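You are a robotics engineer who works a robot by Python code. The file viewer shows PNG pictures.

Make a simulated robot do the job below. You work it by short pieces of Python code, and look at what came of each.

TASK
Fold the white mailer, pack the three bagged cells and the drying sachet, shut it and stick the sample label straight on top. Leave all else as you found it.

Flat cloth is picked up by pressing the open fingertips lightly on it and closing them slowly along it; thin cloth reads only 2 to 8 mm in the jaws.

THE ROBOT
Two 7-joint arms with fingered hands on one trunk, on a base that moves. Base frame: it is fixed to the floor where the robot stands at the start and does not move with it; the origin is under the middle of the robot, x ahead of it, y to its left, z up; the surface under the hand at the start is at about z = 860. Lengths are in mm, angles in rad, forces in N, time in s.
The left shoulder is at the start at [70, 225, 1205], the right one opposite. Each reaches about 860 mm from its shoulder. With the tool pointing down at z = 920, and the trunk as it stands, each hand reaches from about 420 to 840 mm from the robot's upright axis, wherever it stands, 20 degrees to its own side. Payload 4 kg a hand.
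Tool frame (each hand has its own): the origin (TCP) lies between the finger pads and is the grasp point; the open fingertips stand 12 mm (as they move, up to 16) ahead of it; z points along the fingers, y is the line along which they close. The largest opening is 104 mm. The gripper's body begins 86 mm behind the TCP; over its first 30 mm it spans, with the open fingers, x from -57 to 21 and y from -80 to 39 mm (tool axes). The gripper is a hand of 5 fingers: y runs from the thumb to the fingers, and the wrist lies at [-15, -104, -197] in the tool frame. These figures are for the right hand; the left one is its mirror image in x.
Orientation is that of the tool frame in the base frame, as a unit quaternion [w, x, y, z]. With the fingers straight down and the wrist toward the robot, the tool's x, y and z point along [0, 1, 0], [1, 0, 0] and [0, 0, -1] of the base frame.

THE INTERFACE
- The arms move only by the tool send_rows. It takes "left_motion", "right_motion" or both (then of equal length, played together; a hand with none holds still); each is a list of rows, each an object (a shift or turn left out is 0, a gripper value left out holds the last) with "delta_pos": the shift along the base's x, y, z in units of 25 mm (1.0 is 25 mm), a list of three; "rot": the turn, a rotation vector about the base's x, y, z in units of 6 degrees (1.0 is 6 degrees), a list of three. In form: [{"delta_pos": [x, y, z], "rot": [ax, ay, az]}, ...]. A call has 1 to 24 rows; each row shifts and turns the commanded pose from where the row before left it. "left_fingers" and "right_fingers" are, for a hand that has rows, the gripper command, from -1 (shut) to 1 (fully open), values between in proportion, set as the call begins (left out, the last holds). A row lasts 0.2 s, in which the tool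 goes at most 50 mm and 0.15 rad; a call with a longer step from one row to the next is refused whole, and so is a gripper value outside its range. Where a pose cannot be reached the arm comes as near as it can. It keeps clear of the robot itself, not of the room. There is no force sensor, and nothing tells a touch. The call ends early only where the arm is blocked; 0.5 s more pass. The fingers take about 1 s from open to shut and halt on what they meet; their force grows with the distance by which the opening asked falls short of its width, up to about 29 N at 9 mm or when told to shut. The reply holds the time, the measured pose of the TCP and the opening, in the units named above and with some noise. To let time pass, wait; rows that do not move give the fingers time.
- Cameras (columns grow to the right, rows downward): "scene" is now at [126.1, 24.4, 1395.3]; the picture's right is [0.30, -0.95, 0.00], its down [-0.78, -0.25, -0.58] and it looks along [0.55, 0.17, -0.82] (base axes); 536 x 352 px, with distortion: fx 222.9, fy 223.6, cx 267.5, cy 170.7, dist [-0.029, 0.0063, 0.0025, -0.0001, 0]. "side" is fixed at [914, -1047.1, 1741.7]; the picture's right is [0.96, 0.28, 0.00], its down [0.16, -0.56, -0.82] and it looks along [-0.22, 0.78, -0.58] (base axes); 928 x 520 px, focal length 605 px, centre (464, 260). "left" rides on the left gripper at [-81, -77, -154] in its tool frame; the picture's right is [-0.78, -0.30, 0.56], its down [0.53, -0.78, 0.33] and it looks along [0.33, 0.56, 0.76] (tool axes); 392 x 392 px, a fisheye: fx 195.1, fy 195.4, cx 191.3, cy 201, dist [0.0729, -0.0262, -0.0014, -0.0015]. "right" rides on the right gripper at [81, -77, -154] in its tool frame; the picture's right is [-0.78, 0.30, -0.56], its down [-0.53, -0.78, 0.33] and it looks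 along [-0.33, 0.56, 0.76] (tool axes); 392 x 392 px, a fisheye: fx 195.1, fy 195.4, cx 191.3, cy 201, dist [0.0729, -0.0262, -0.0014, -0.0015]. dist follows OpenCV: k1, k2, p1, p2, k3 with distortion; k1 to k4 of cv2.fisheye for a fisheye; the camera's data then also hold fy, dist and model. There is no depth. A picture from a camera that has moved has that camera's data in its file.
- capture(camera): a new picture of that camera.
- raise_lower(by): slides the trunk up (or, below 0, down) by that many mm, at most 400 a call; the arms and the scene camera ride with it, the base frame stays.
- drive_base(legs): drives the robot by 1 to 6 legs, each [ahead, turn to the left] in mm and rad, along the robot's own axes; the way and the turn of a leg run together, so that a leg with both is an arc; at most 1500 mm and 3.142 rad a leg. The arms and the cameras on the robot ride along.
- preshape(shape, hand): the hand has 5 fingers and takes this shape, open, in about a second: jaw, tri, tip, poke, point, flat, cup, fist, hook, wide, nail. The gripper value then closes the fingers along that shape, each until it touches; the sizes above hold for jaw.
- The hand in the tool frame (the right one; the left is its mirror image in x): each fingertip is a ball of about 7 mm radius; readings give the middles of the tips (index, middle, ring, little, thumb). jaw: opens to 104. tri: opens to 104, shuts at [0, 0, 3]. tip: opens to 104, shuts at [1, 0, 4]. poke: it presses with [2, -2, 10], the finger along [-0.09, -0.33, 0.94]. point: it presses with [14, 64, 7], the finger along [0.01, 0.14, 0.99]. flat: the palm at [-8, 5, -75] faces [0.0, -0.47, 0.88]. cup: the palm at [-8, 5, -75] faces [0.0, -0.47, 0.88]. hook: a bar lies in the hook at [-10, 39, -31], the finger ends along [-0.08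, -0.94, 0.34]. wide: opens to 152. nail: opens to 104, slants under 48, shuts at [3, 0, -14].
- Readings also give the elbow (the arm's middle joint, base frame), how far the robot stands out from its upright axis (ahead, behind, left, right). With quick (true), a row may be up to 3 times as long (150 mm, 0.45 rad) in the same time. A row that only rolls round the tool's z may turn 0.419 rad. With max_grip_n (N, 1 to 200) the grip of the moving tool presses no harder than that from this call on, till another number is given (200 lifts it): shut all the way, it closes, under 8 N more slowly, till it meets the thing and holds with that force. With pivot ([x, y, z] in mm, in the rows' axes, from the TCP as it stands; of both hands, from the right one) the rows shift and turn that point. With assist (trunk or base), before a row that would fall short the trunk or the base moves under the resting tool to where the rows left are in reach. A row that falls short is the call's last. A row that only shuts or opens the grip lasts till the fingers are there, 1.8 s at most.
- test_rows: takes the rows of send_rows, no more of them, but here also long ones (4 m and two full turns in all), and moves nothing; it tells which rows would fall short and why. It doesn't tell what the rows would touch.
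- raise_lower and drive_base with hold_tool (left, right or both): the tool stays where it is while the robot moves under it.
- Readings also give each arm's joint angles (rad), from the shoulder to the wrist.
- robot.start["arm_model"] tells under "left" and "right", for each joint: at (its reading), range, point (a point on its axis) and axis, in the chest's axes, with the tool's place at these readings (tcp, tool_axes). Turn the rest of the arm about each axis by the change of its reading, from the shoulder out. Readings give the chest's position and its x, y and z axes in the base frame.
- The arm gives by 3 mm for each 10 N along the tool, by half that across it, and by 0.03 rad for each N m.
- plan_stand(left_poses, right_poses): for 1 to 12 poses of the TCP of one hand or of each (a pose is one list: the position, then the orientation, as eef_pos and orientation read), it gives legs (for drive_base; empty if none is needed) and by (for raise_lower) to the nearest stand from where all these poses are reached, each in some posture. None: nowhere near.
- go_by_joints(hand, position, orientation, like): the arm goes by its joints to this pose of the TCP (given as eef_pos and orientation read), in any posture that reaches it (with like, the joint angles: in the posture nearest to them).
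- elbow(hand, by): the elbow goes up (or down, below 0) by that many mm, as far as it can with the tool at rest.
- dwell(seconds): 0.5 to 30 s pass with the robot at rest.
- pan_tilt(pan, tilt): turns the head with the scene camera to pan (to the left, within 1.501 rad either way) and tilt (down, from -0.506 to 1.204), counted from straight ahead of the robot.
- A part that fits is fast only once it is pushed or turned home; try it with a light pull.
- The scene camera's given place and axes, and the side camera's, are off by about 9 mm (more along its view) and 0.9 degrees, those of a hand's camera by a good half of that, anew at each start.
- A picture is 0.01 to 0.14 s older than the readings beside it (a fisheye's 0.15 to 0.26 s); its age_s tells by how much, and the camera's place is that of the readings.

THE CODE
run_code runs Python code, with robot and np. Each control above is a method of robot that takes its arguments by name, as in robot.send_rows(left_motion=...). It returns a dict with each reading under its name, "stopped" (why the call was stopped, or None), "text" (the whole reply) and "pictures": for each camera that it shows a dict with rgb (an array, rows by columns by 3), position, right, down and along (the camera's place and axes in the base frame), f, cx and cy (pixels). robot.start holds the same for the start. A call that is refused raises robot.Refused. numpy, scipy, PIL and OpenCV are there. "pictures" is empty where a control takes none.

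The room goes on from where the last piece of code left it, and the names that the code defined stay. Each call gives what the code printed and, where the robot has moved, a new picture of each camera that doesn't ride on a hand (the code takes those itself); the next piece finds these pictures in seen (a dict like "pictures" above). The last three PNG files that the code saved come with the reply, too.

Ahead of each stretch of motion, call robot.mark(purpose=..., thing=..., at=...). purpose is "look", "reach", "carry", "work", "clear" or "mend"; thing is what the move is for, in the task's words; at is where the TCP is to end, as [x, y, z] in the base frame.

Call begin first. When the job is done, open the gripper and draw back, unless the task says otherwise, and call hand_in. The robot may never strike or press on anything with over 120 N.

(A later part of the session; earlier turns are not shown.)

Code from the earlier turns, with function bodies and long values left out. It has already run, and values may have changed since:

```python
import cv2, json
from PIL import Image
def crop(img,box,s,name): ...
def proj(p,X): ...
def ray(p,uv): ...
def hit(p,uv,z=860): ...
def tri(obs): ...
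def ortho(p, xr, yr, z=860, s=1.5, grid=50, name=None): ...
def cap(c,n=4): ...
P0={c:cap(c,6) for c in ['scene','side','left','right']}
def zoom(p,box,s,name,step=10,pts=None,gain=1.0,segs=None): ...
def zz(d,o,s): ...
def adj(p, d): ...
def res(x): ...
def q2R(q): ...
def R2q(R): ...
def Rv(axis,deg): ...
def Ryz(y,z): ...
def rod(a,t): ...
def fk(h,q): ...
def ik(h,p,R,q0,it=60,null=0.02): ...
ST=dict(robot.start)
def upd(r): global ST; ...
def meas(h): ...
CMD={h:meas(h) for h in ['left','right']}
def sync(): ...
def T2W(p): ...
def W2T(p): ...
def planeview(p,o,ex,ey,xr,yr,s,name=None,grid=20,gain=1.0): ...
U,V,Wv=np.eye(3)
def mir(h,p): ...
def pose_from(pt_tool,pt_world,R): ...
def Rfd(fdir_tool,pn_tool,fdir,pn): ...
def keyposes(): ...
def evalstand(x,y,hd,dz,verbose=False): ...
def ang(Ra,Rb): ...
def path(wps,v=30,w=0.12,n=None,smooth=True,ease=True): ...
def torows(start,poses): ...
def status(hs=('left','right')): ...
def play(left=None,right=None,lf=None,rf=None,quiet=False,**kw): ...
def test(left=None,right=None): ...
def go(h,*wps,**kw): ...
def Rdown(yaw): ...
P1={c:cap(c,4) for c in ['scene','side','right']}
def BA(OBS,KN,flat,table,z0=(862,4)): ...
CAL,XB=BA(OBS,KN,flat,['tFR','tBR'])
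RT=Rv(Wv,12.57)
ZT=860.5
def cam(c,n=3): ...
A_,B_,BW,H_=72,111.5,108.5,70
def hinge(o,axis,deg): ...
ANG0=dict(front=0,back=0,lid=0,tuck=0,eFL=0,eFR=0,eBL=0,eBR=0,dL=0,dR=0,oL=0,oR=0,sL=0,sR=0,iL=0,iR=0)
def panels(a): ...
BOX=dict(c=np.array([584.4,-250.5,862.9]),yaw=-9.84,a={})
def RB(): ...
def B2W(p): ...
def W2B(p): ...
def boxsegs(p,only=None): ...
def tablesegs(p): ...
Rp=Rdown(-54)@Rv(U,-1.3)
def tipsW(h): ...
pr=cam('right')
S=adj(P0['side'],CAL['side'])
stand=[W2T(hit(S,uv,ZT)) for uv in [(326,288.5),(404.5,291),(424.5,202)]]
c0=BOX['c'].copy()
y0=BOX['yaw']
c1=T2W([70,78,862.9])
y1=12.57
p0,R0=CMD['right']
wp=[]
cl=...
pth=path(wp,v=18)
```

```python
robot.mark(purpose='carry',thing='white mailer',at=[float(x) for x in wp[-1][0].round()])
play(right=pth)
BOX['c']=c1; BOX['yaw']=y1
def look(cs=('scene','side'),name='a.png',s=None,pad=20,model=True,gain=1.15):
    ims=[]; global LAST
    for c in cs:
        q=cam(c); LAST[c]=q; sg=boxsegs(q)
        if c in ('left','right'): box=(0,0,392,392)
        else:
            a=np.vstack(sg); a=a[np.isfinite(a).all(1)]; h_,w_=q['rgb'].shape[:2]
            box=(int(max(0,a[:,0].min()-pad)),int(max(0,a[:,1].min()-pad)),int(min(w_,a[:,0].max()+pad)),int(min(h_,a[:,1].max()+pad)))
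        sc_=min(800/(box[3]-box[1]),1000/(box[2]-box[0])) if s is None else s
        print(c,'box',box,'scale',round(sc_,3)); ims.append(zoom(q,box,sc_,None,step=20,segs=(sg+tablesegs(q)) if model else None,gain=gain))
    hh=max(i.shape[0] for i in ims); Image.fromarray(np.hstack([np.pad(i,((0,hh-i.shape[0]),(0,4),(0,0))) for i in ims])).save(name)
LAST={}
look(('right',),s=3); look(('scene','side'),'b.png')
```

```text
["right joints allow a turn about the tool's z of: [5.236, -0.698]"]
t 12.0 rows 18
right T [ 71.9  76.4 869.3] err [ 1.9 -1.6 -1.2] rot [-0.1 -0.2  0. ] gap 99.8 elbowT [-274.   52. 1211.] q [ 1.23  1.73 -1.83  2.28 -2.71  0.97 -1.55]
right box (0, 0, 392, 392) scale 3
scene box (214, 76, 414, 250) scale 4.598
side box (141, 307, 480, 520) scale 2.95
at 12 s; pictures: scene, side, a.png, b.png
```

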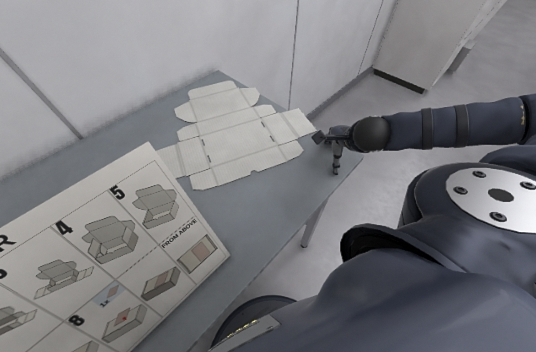

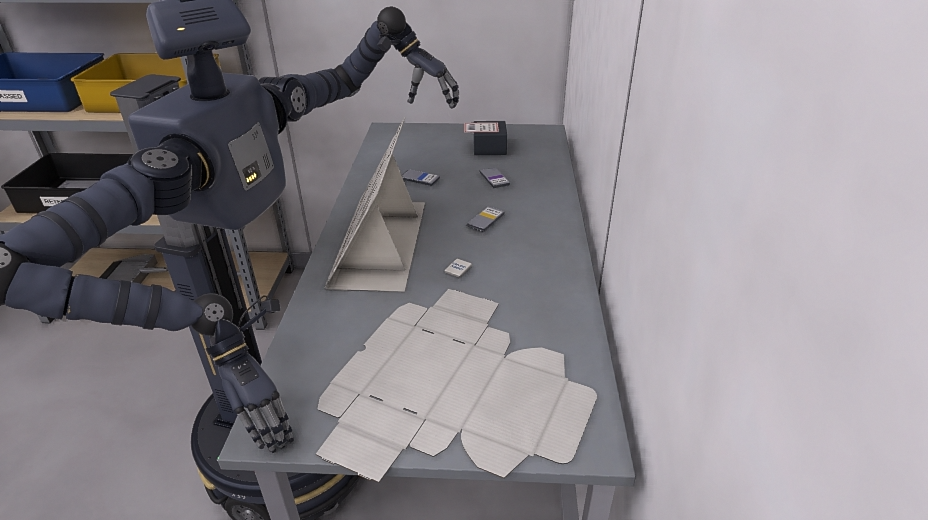

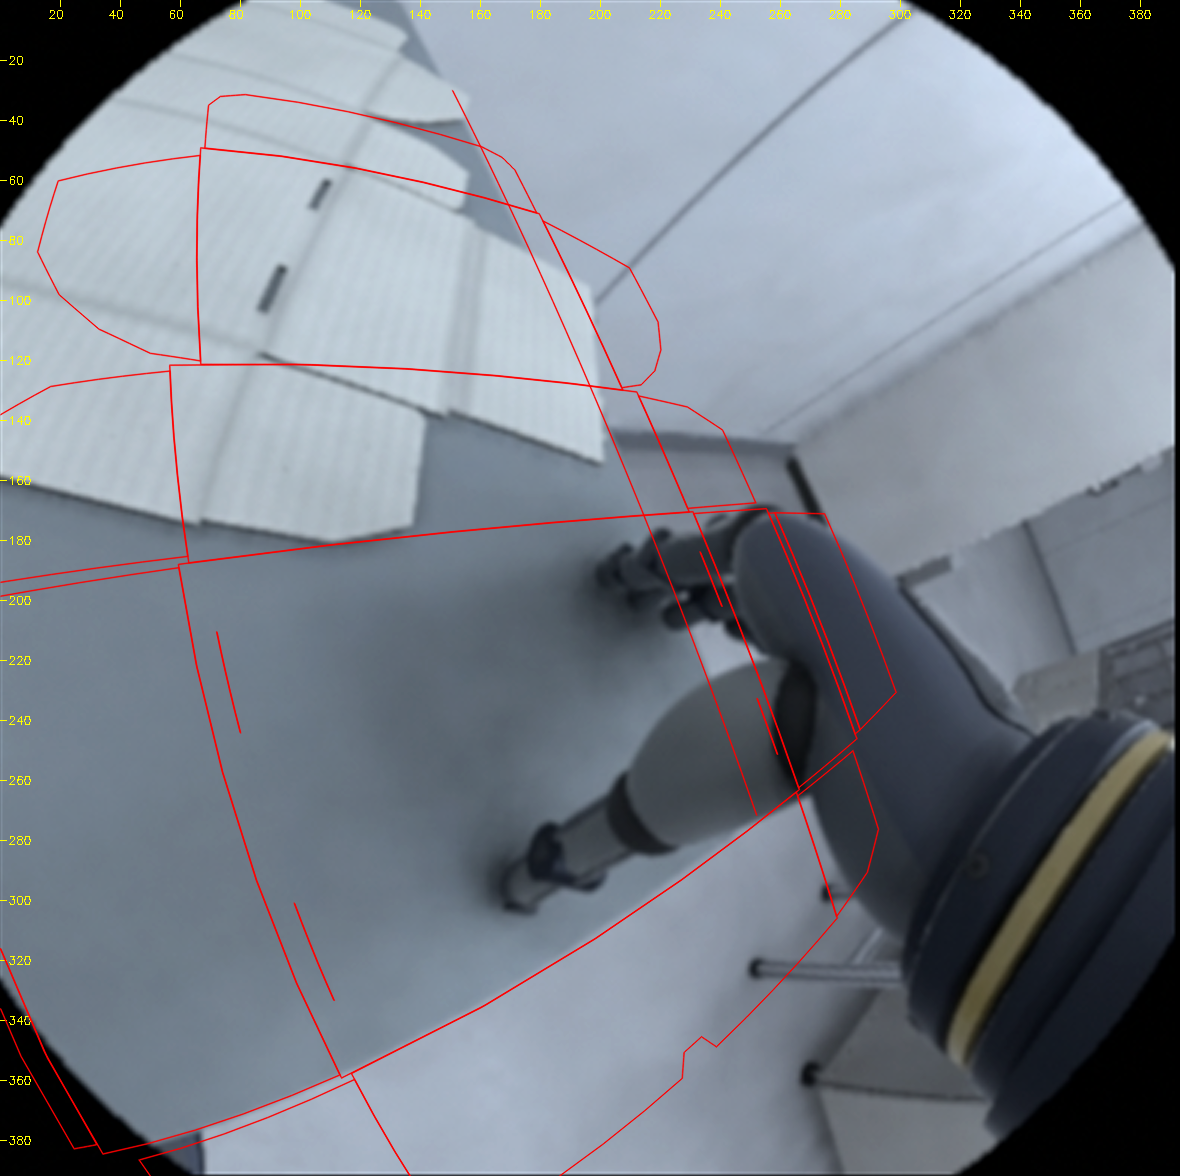

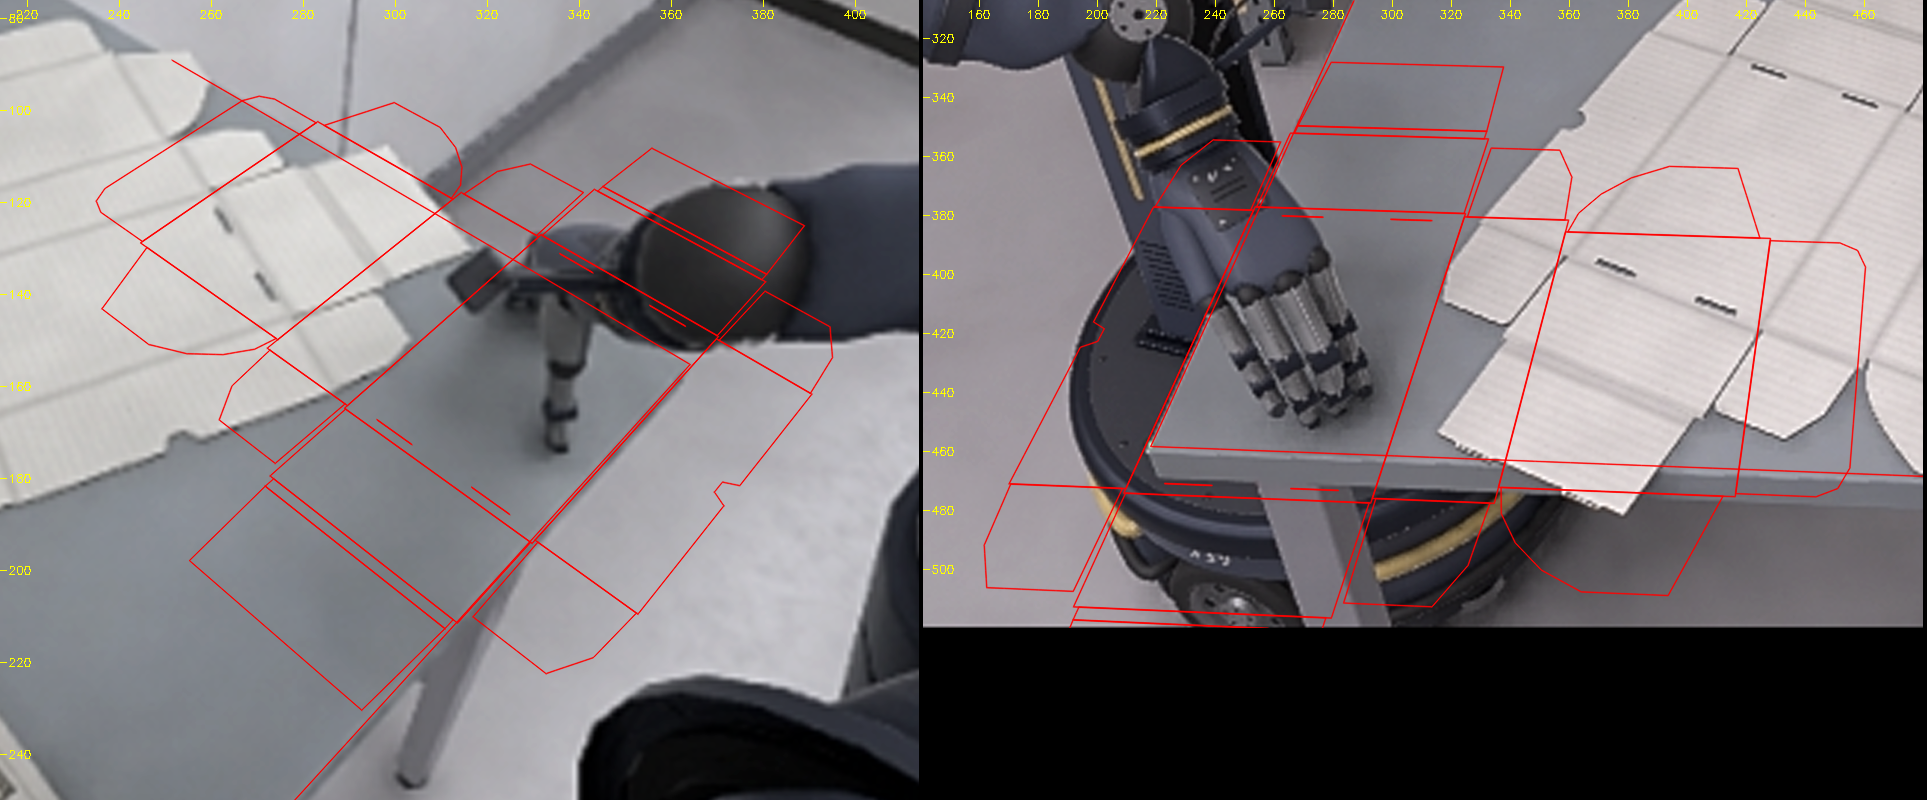

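```python
BOX['c']=c0; BOX['yaw']=y0
print(tipsW('right').round(1), ST['right_fingertips'])
pn=cap('side',8)
def shift(a,b,box):
    x0,y0_,x1,y1_=box; A=a[y0_:y1_,x0:x1].astype(np.float32).mean(2); B=b[y0_:y1_,x0:x1].astype(np.float32).mean(2)
    M=np.eye(2,3,dtype=np.float32); cc,M=cv2.findTransformECC(A,B,M,cv2.MOTION_TRANSLATION,(3,100,1e-6),None,3); return M[:,2].round(3),round(cc,4)
for n,b in dict(slotsR=(362,388,425,420),slotsL=(415,322,470,350),tuck=(555,370,600,470),leftflap=(435,283,505,315),frontear=(312,385,345,420),sachet=(440,254,476,280),notch=(350,335,375,360)).items(): print(n,shift(P0['side']['rgb'],pn['rgb'],b))
d=np.abs(pn['rgb'].astype(float)-P0['side']['rgb']).mean(2); d=np.repeat(np.clip(d*8,0,255)[...,None],3,2).astype(np.uint8)
zoom(d,(305,280,605,490),4,'a.png')
zoom(LAST['right'],(0,40,220,200),7,'b.png');
```

```text
[[ 421.9 -478.9  867.2]
 [ 414.  -493.8  866.2]
 [ 404.6 -507.8  870.4]
 [ 394.6 -519.8  890.1]
 [ 319.  -422.4  865.6]] [[6.1, 58.1, 3.6], [-10.7, 59.2, 4.6], [-27.6, 58.6, 0.4], [-43.0, 56.9, -19.4], [0.3, -59.1, 2.2]]
slotsR (array([-0.076,  0.066], dtype=float32), 0.9516)
slotsL (array([ 0.013, -0.011], dtype=float32), 0.9916)
tuck (array([-0.086, -0.024], dtype=float32), 0.9971)
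leftflap (array([-0.052, -0.151], dtype=float32), 0.9927)
frontear (array([0.032, 0.024], dtype=float32), 0.9878)
sachet (array([-0.021, -0.023], dtype=float32), 0.9978)
notch (array([ 0.012, -0.033], dtype=float32), 0.998)
at 12 s; pictures: a.png, b.png
```

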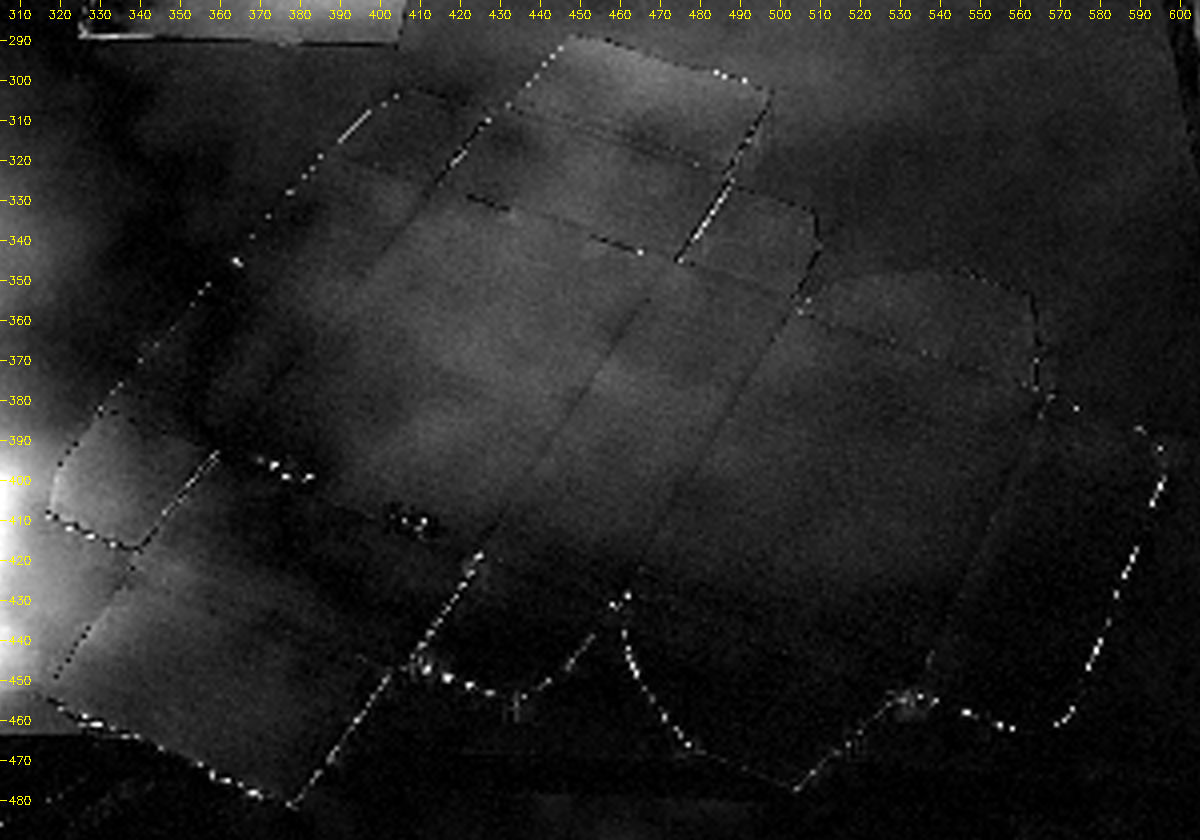

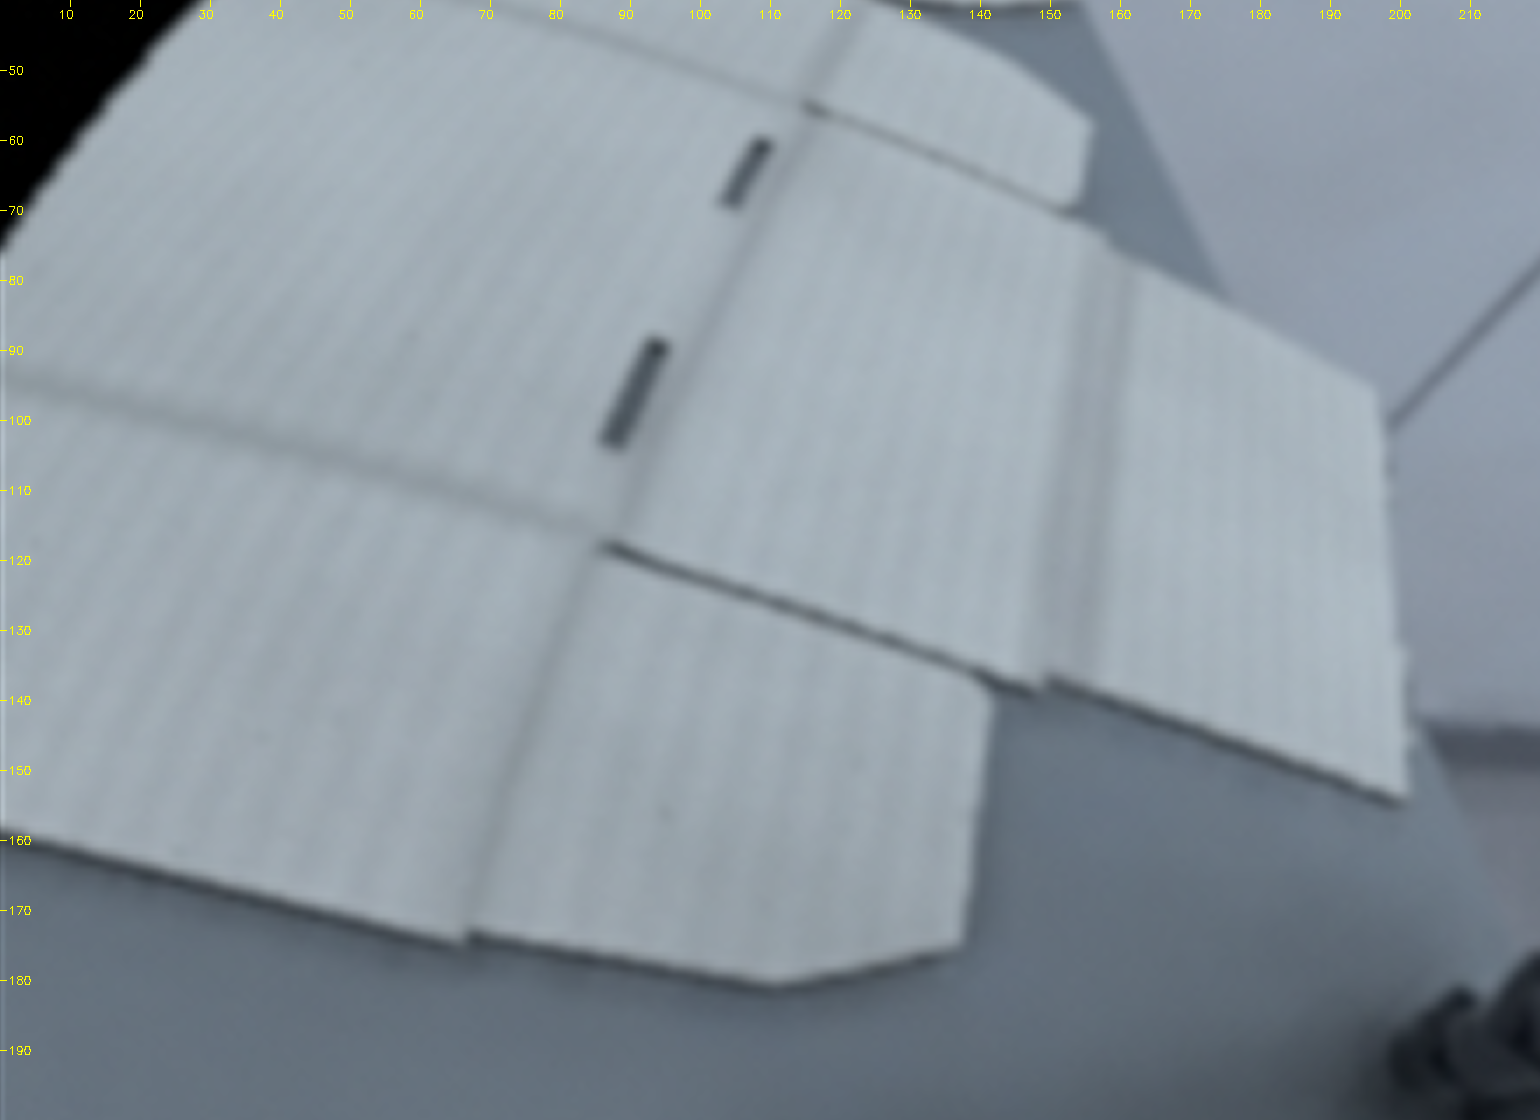

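```python
q1=adj(P1['right'],CAL['right'])
im=planeview(q1,BOX['c'],RB()[:,0],RB()[:,1],(30,300),(80,240),5,grid=10,name='a.png')
im=planeview(adj(P0['side'],CAL['side']),BOX['c'],RB()[:,0],RB()[:,1],(-160,360),(-280,280),2,grid=20,name='b.png')
```

```text
at 12 s; pictures: a.png, b.png
```

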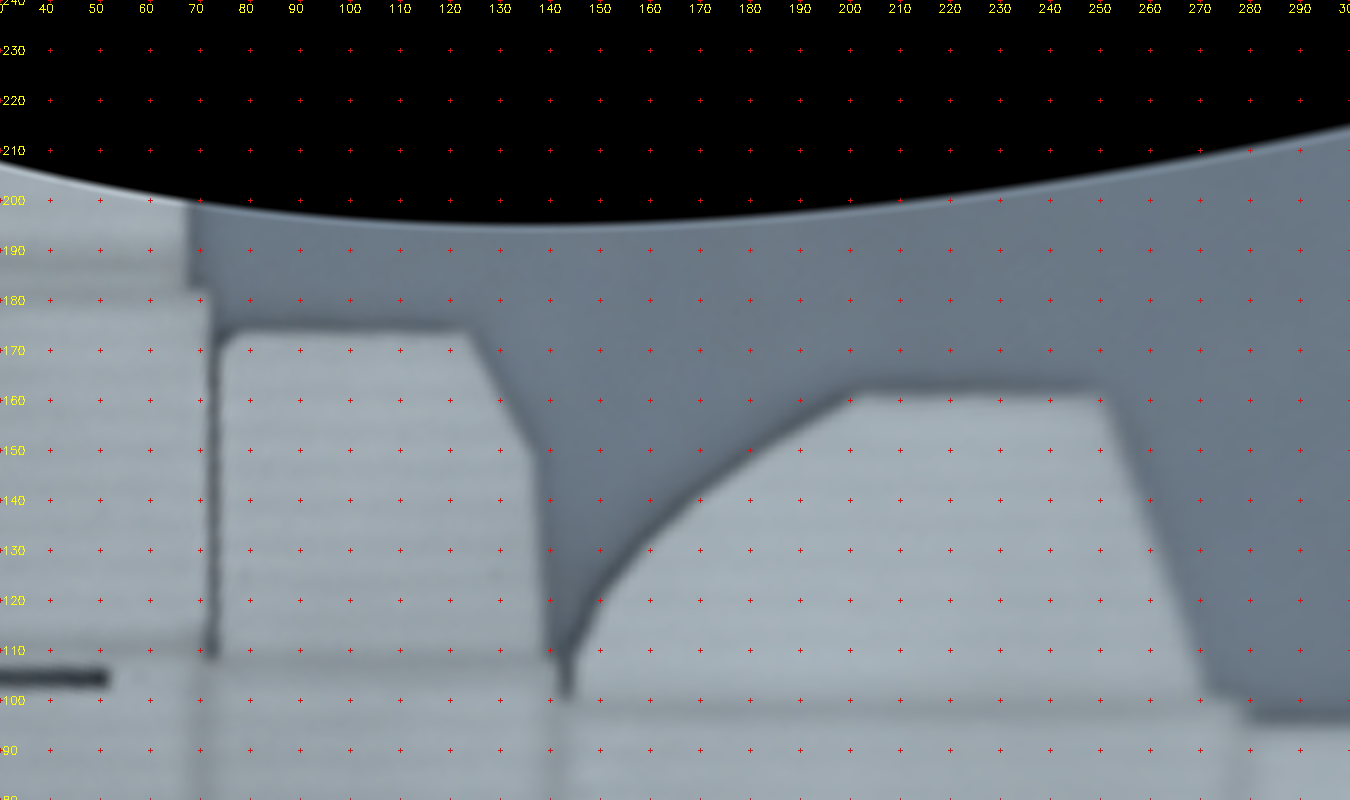

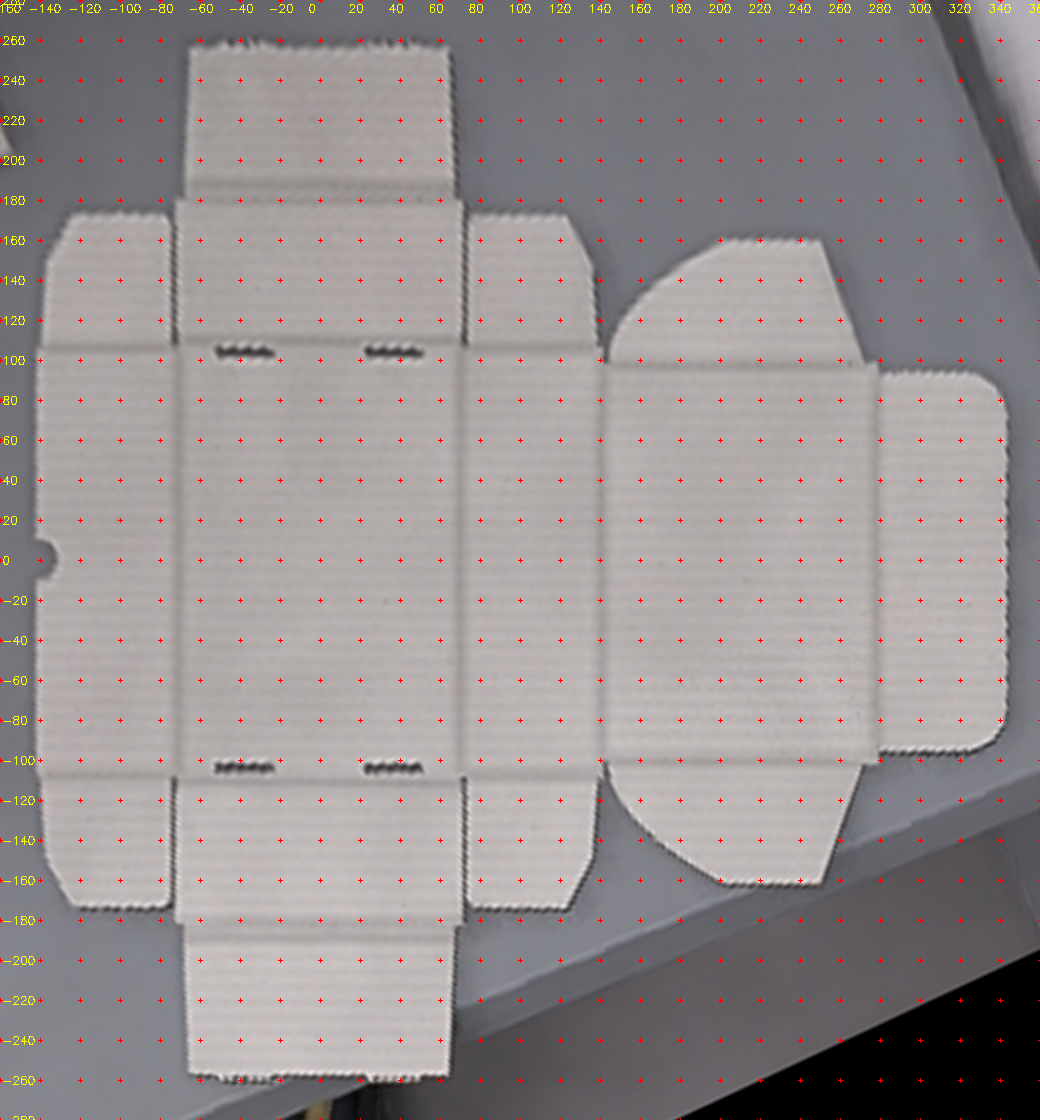

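```python
A_,B_=71,111
TH=np.array([0,-59.5,1.8]); MID=np.array([-10.7,59.2,4.6])
Rn=Rdown(y0-2.05)@Rv(U,-1.3)@Rv(V,-2.0)
tp=np.array([[6.1,58.1,3.6],MID,[-27.6,58.6,0.4],TH])@Rn.T; print(tp.round(1))
```

```text
[[ 58.2  -6.1  -2.5]
 [ 55.8 -22.8  -2.9]
 [ 51.6 -39.1   1.9]
 [-58.2  12.2  -3.1]]
at 12 s; pictures: none, as the robot has not moved
```

```python
thw=B2W([77.5+5,179.5+5,0]); thw[2]=866.3
pl=thw-Rn@TH
robot.mark(purpose='mend',thing='white mailer',at=[float(x) for x in pl.round()])
pc,Rc=CMD['right']
pth=go('right',(pc+[8,8,22],Rc),(0.5*(pc+pl)+[0,0,50],Rdown(-22)),(pl+[0,0,22],Rn),(pl+[0,0,8],Rn),v=40)
r=robot.test_rows(right_motion=torows(CMD['right'],pth+[(pl,Rn)])); print(r['text'])
if r['text'].startswith('every'):
    play(right=pth); print(tipsW('right').round(1))
    look(('right',),s=3.5)
```

```text
every row is in reach
right fingertips at the last pose, as now bent (base frame): [[814.0, -102.0, 868.0], [812.0, -119.0, 867.0], [808.0, -135.0, 872.0], [803.0, -149.0, 891.0], [699.0, -83.0, 866.0]]
["right joints allow a turn about the tool's z of: [0.349, -0.524]"]
t 15.8 rows 17
right T [529.2 341.6 877.4] err [ 2.2 -0.7 -0. ] rot [ 0.3  0.1 -0.1] gap 99.8 elbowT [ 141.  275. 1136.] q [ 1.37  0.12 -1.63  0.74 -2.25  1.   -2.07]
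[[ 815.8 -101.4  874.7]
 [ 813.4 -118.1  874.2]
 [ 809.3 -134.4  879. ]
 [ 804.2 -148.4  899.2]
 [ 700.   -82.7  874.1]]
right box (0, 0, 392, 392) scale 3.5
at 16 s; pictures: scene, side, a.png
```

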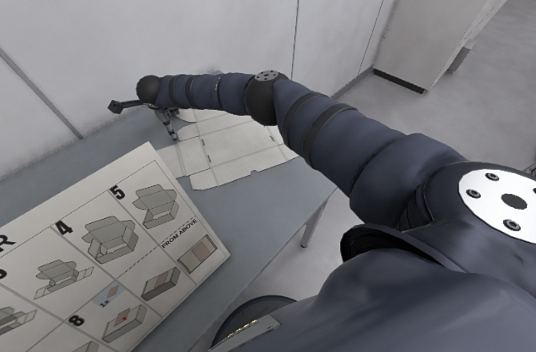

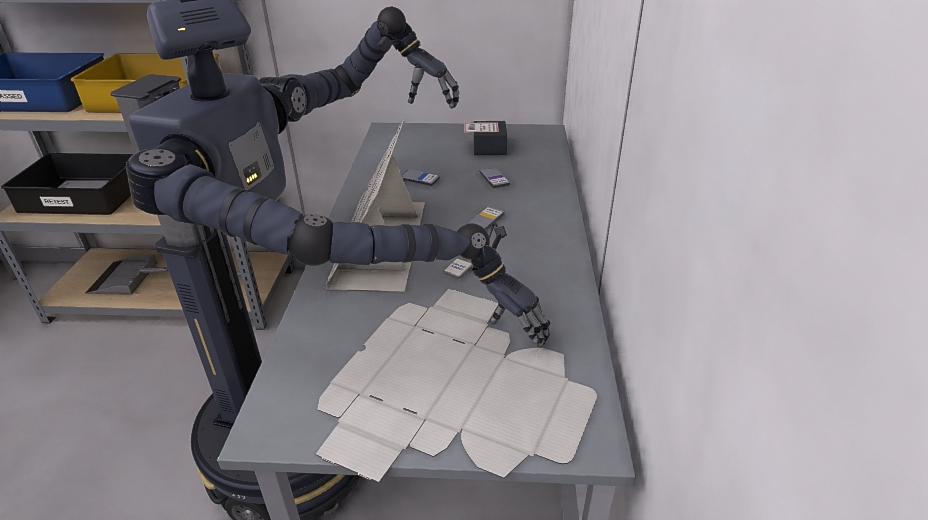

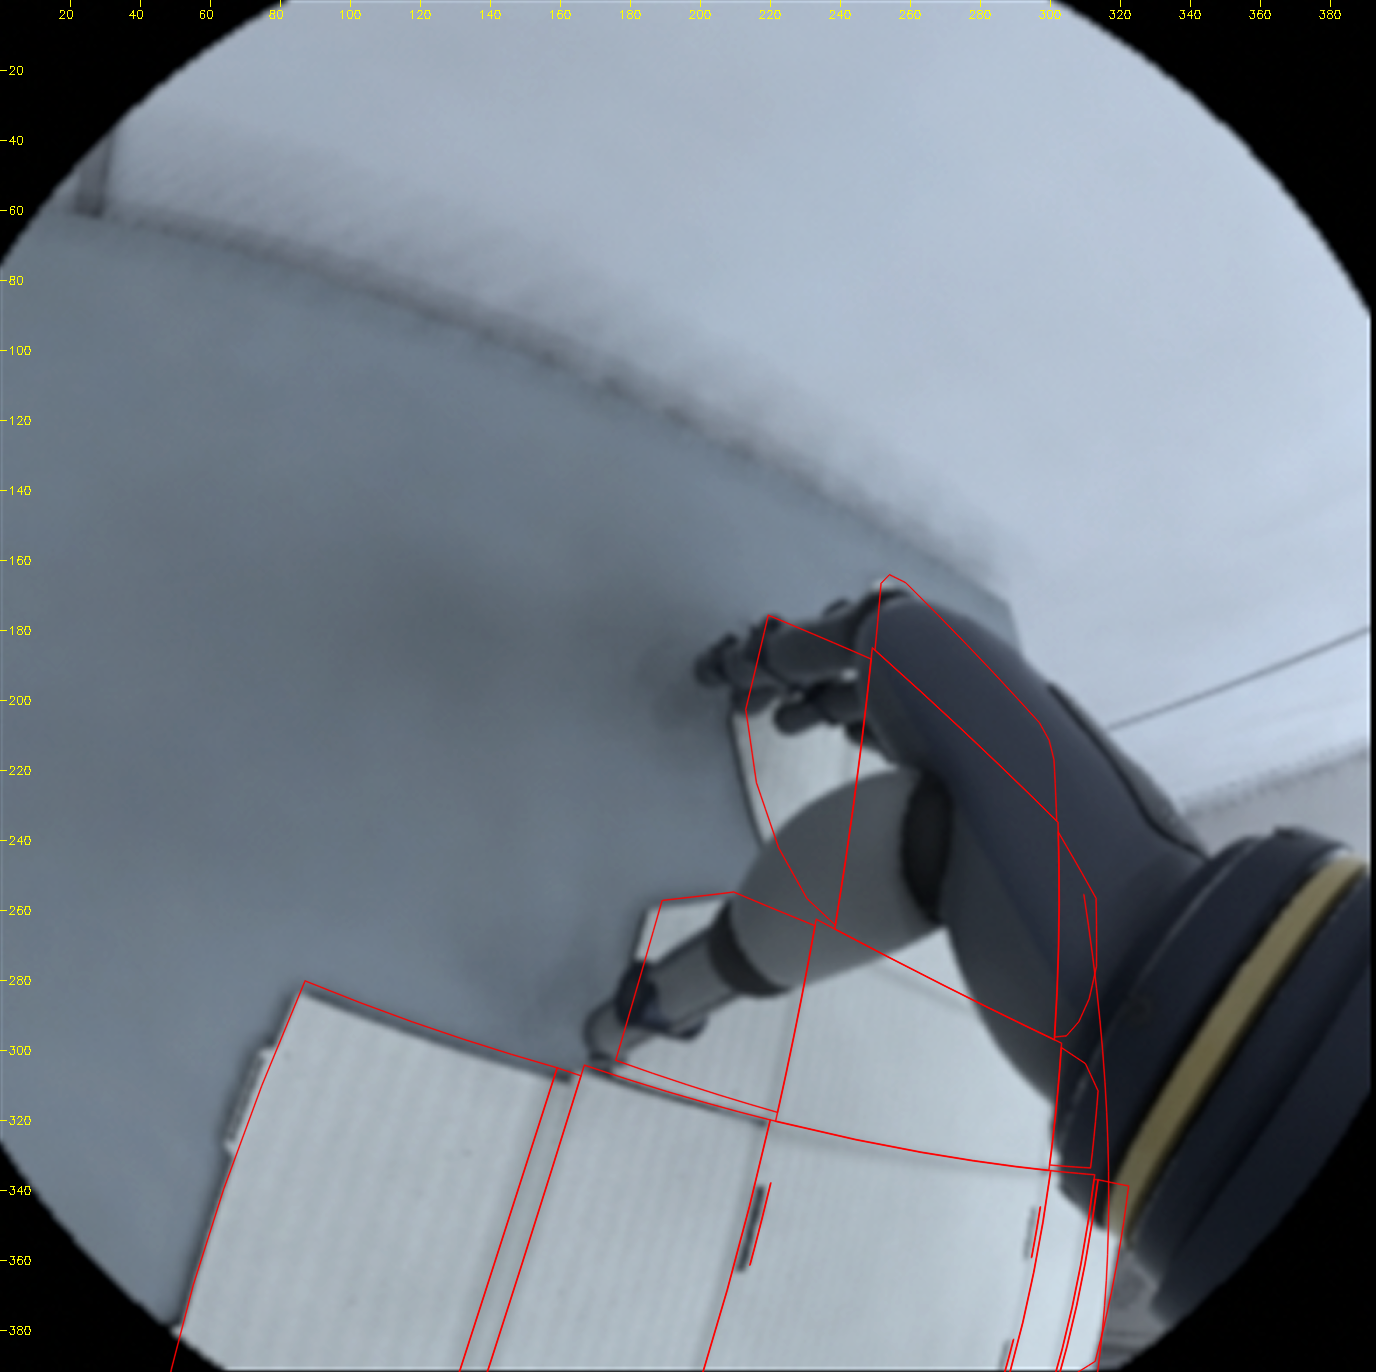

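```python
pl2=pl+RB()@[-1.5,2,0]
thn=B2W([77.5-2,179.5+1,0]); thn[2]=866.3; pn_=thn-Rn@TH
wp=[]
for s_ in np.linspace(0,1,13):
    c=c0+(c1-c0)*s_; yy=(y1-y0)*s_**1.15; Rr=Rv(Wv,yy); wp.append((c+Rr@(pn_-c0),Rr@Rn))
robot.mark(purpose='carry',thing='white mailer',at=[float(x) for x in wp[-1][0].round()])
play(right=go('right',(pl2,Rn),n=2)+path([(pl2,Rn)]+wp[:4],v=12)); print(tipsW('right').round(1))
s_=0.25; BOX['c']=c0+(c1-c0)*s_; BOX['yaw']=y0+(y1-y0)*s_**1.15
look(('right','side'))
```

```text
["right joints allow a turn about the tool's z of: [1.396, -0.698]"]
t 18.5 rows 11
right T [447.1 317.8 869.9] err [ 1.7 -1.   0.5] rot [-0.3  0.  -0.2] gap 103.8 elbowT [  95.  176. 1142.] q [ 1.37  0.45 -1.69  1.32 -2.37  1.07 -1.88]
[[ 741.2 -138.   867.4]
 [ 740.  -155.2  868.8]
 [ 737.2 -171.3  872. ]
 [ 733.1 -185.5  892.3]
 [ 624.1 -129.2  867.5]]
right box (0, 0, 392, 392) scale 2.041
side box (260, 276, 585, 520) scale 3.077
at 18 s; pictures: scene, side, a.png
```

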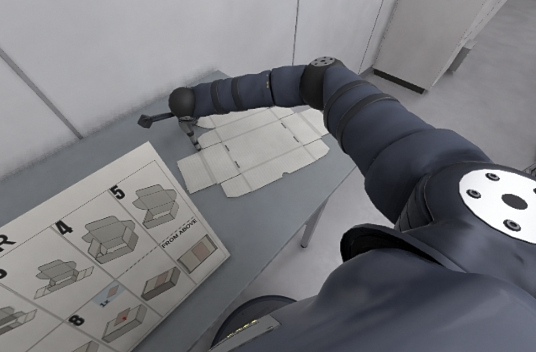

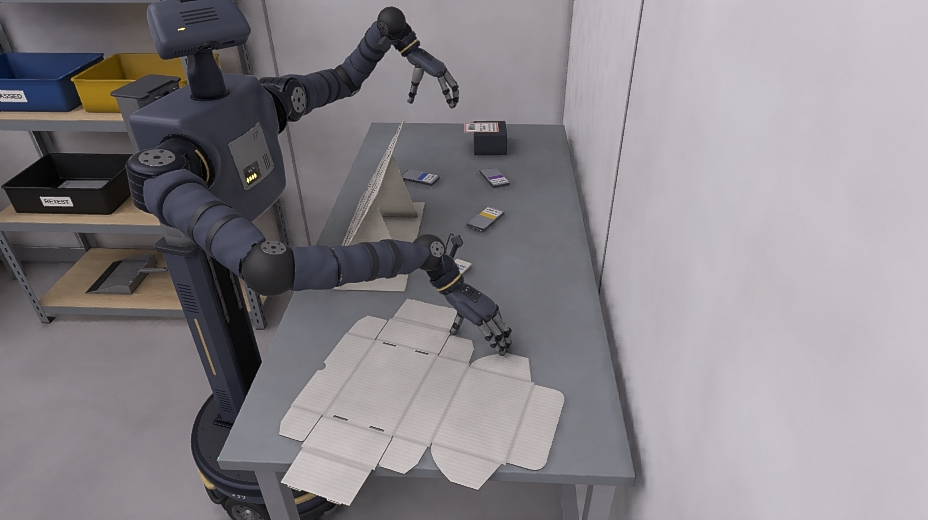

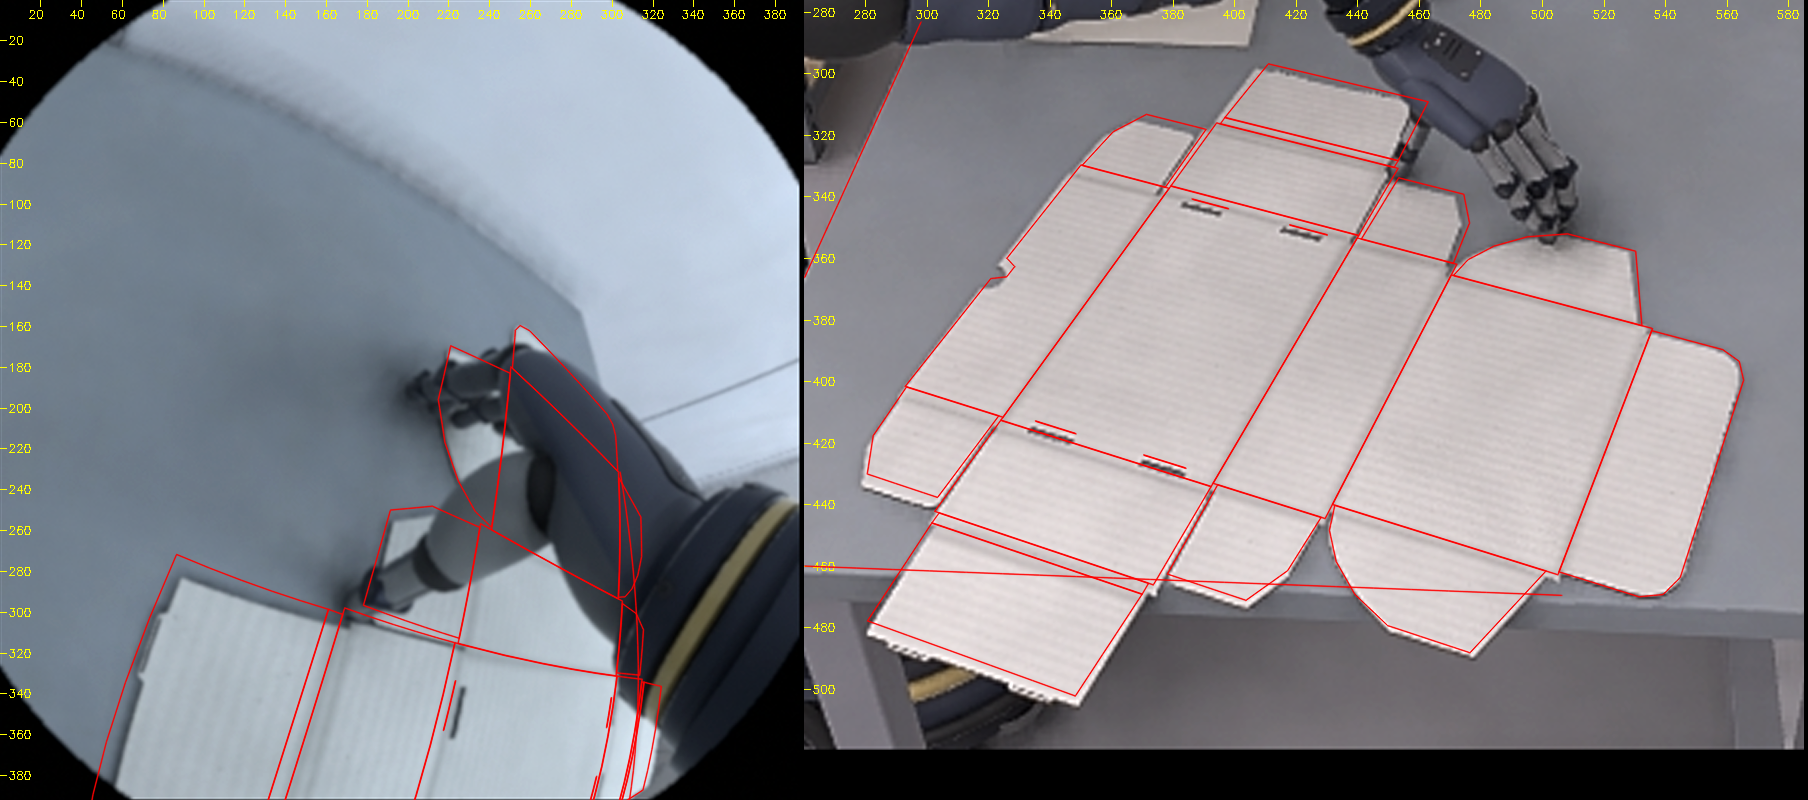

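```python
print(ST['right_fingertips'])
off=RT@np.array([3,3,-0.3])
wp2=[(p_+off*min(1,i/8),R_) for i,(p_,R_) in enumerate(wp[3:])]
play(right=path(wp2,v=16)); print(tipsW('right').round(1))
BOX['c']=c1.copy(); BOX['yaw']=y1
look(('right',),s=3); look(('scene','side'),'b.png')
```

```text
[[6.1, 58.1, 3.6], [-11.1, 59.2, 3.0], [-27.6, 58.6, 0.4], [-43.0, 56.9, -19.4], [-0.6, -59.1, 1.0]]
["right joints allow a turn about the tool's z of: [5.585, -0.524]"]
t 22.4 rows 17
right T [209.8 258.6 870. ] err [ 1.9 -0.8  0.9] rot [0.1 0.  0.1] gap 95.5 elbowT [-104.   44. 1164.] q [ 1.31  1.19 -1.79  2.21 -2.6   0.95 -1.94]
[[ 520.1 -229.2  867.5]
 [ 524.7 -244.7  867.5]
 [ 526.6 -262.1  871.8]
 [ 527.2 -277.   892.1]
 [ 406.5 -255.1  866. ]]
right box (0, 0, 392, 392) scale 3
scene box (214, 76, 414, 250) scale 4.598
side box (141, 307, 480, 520) scale 2.95
at 25 s; pictures: scene, side, a.png, b.png
```

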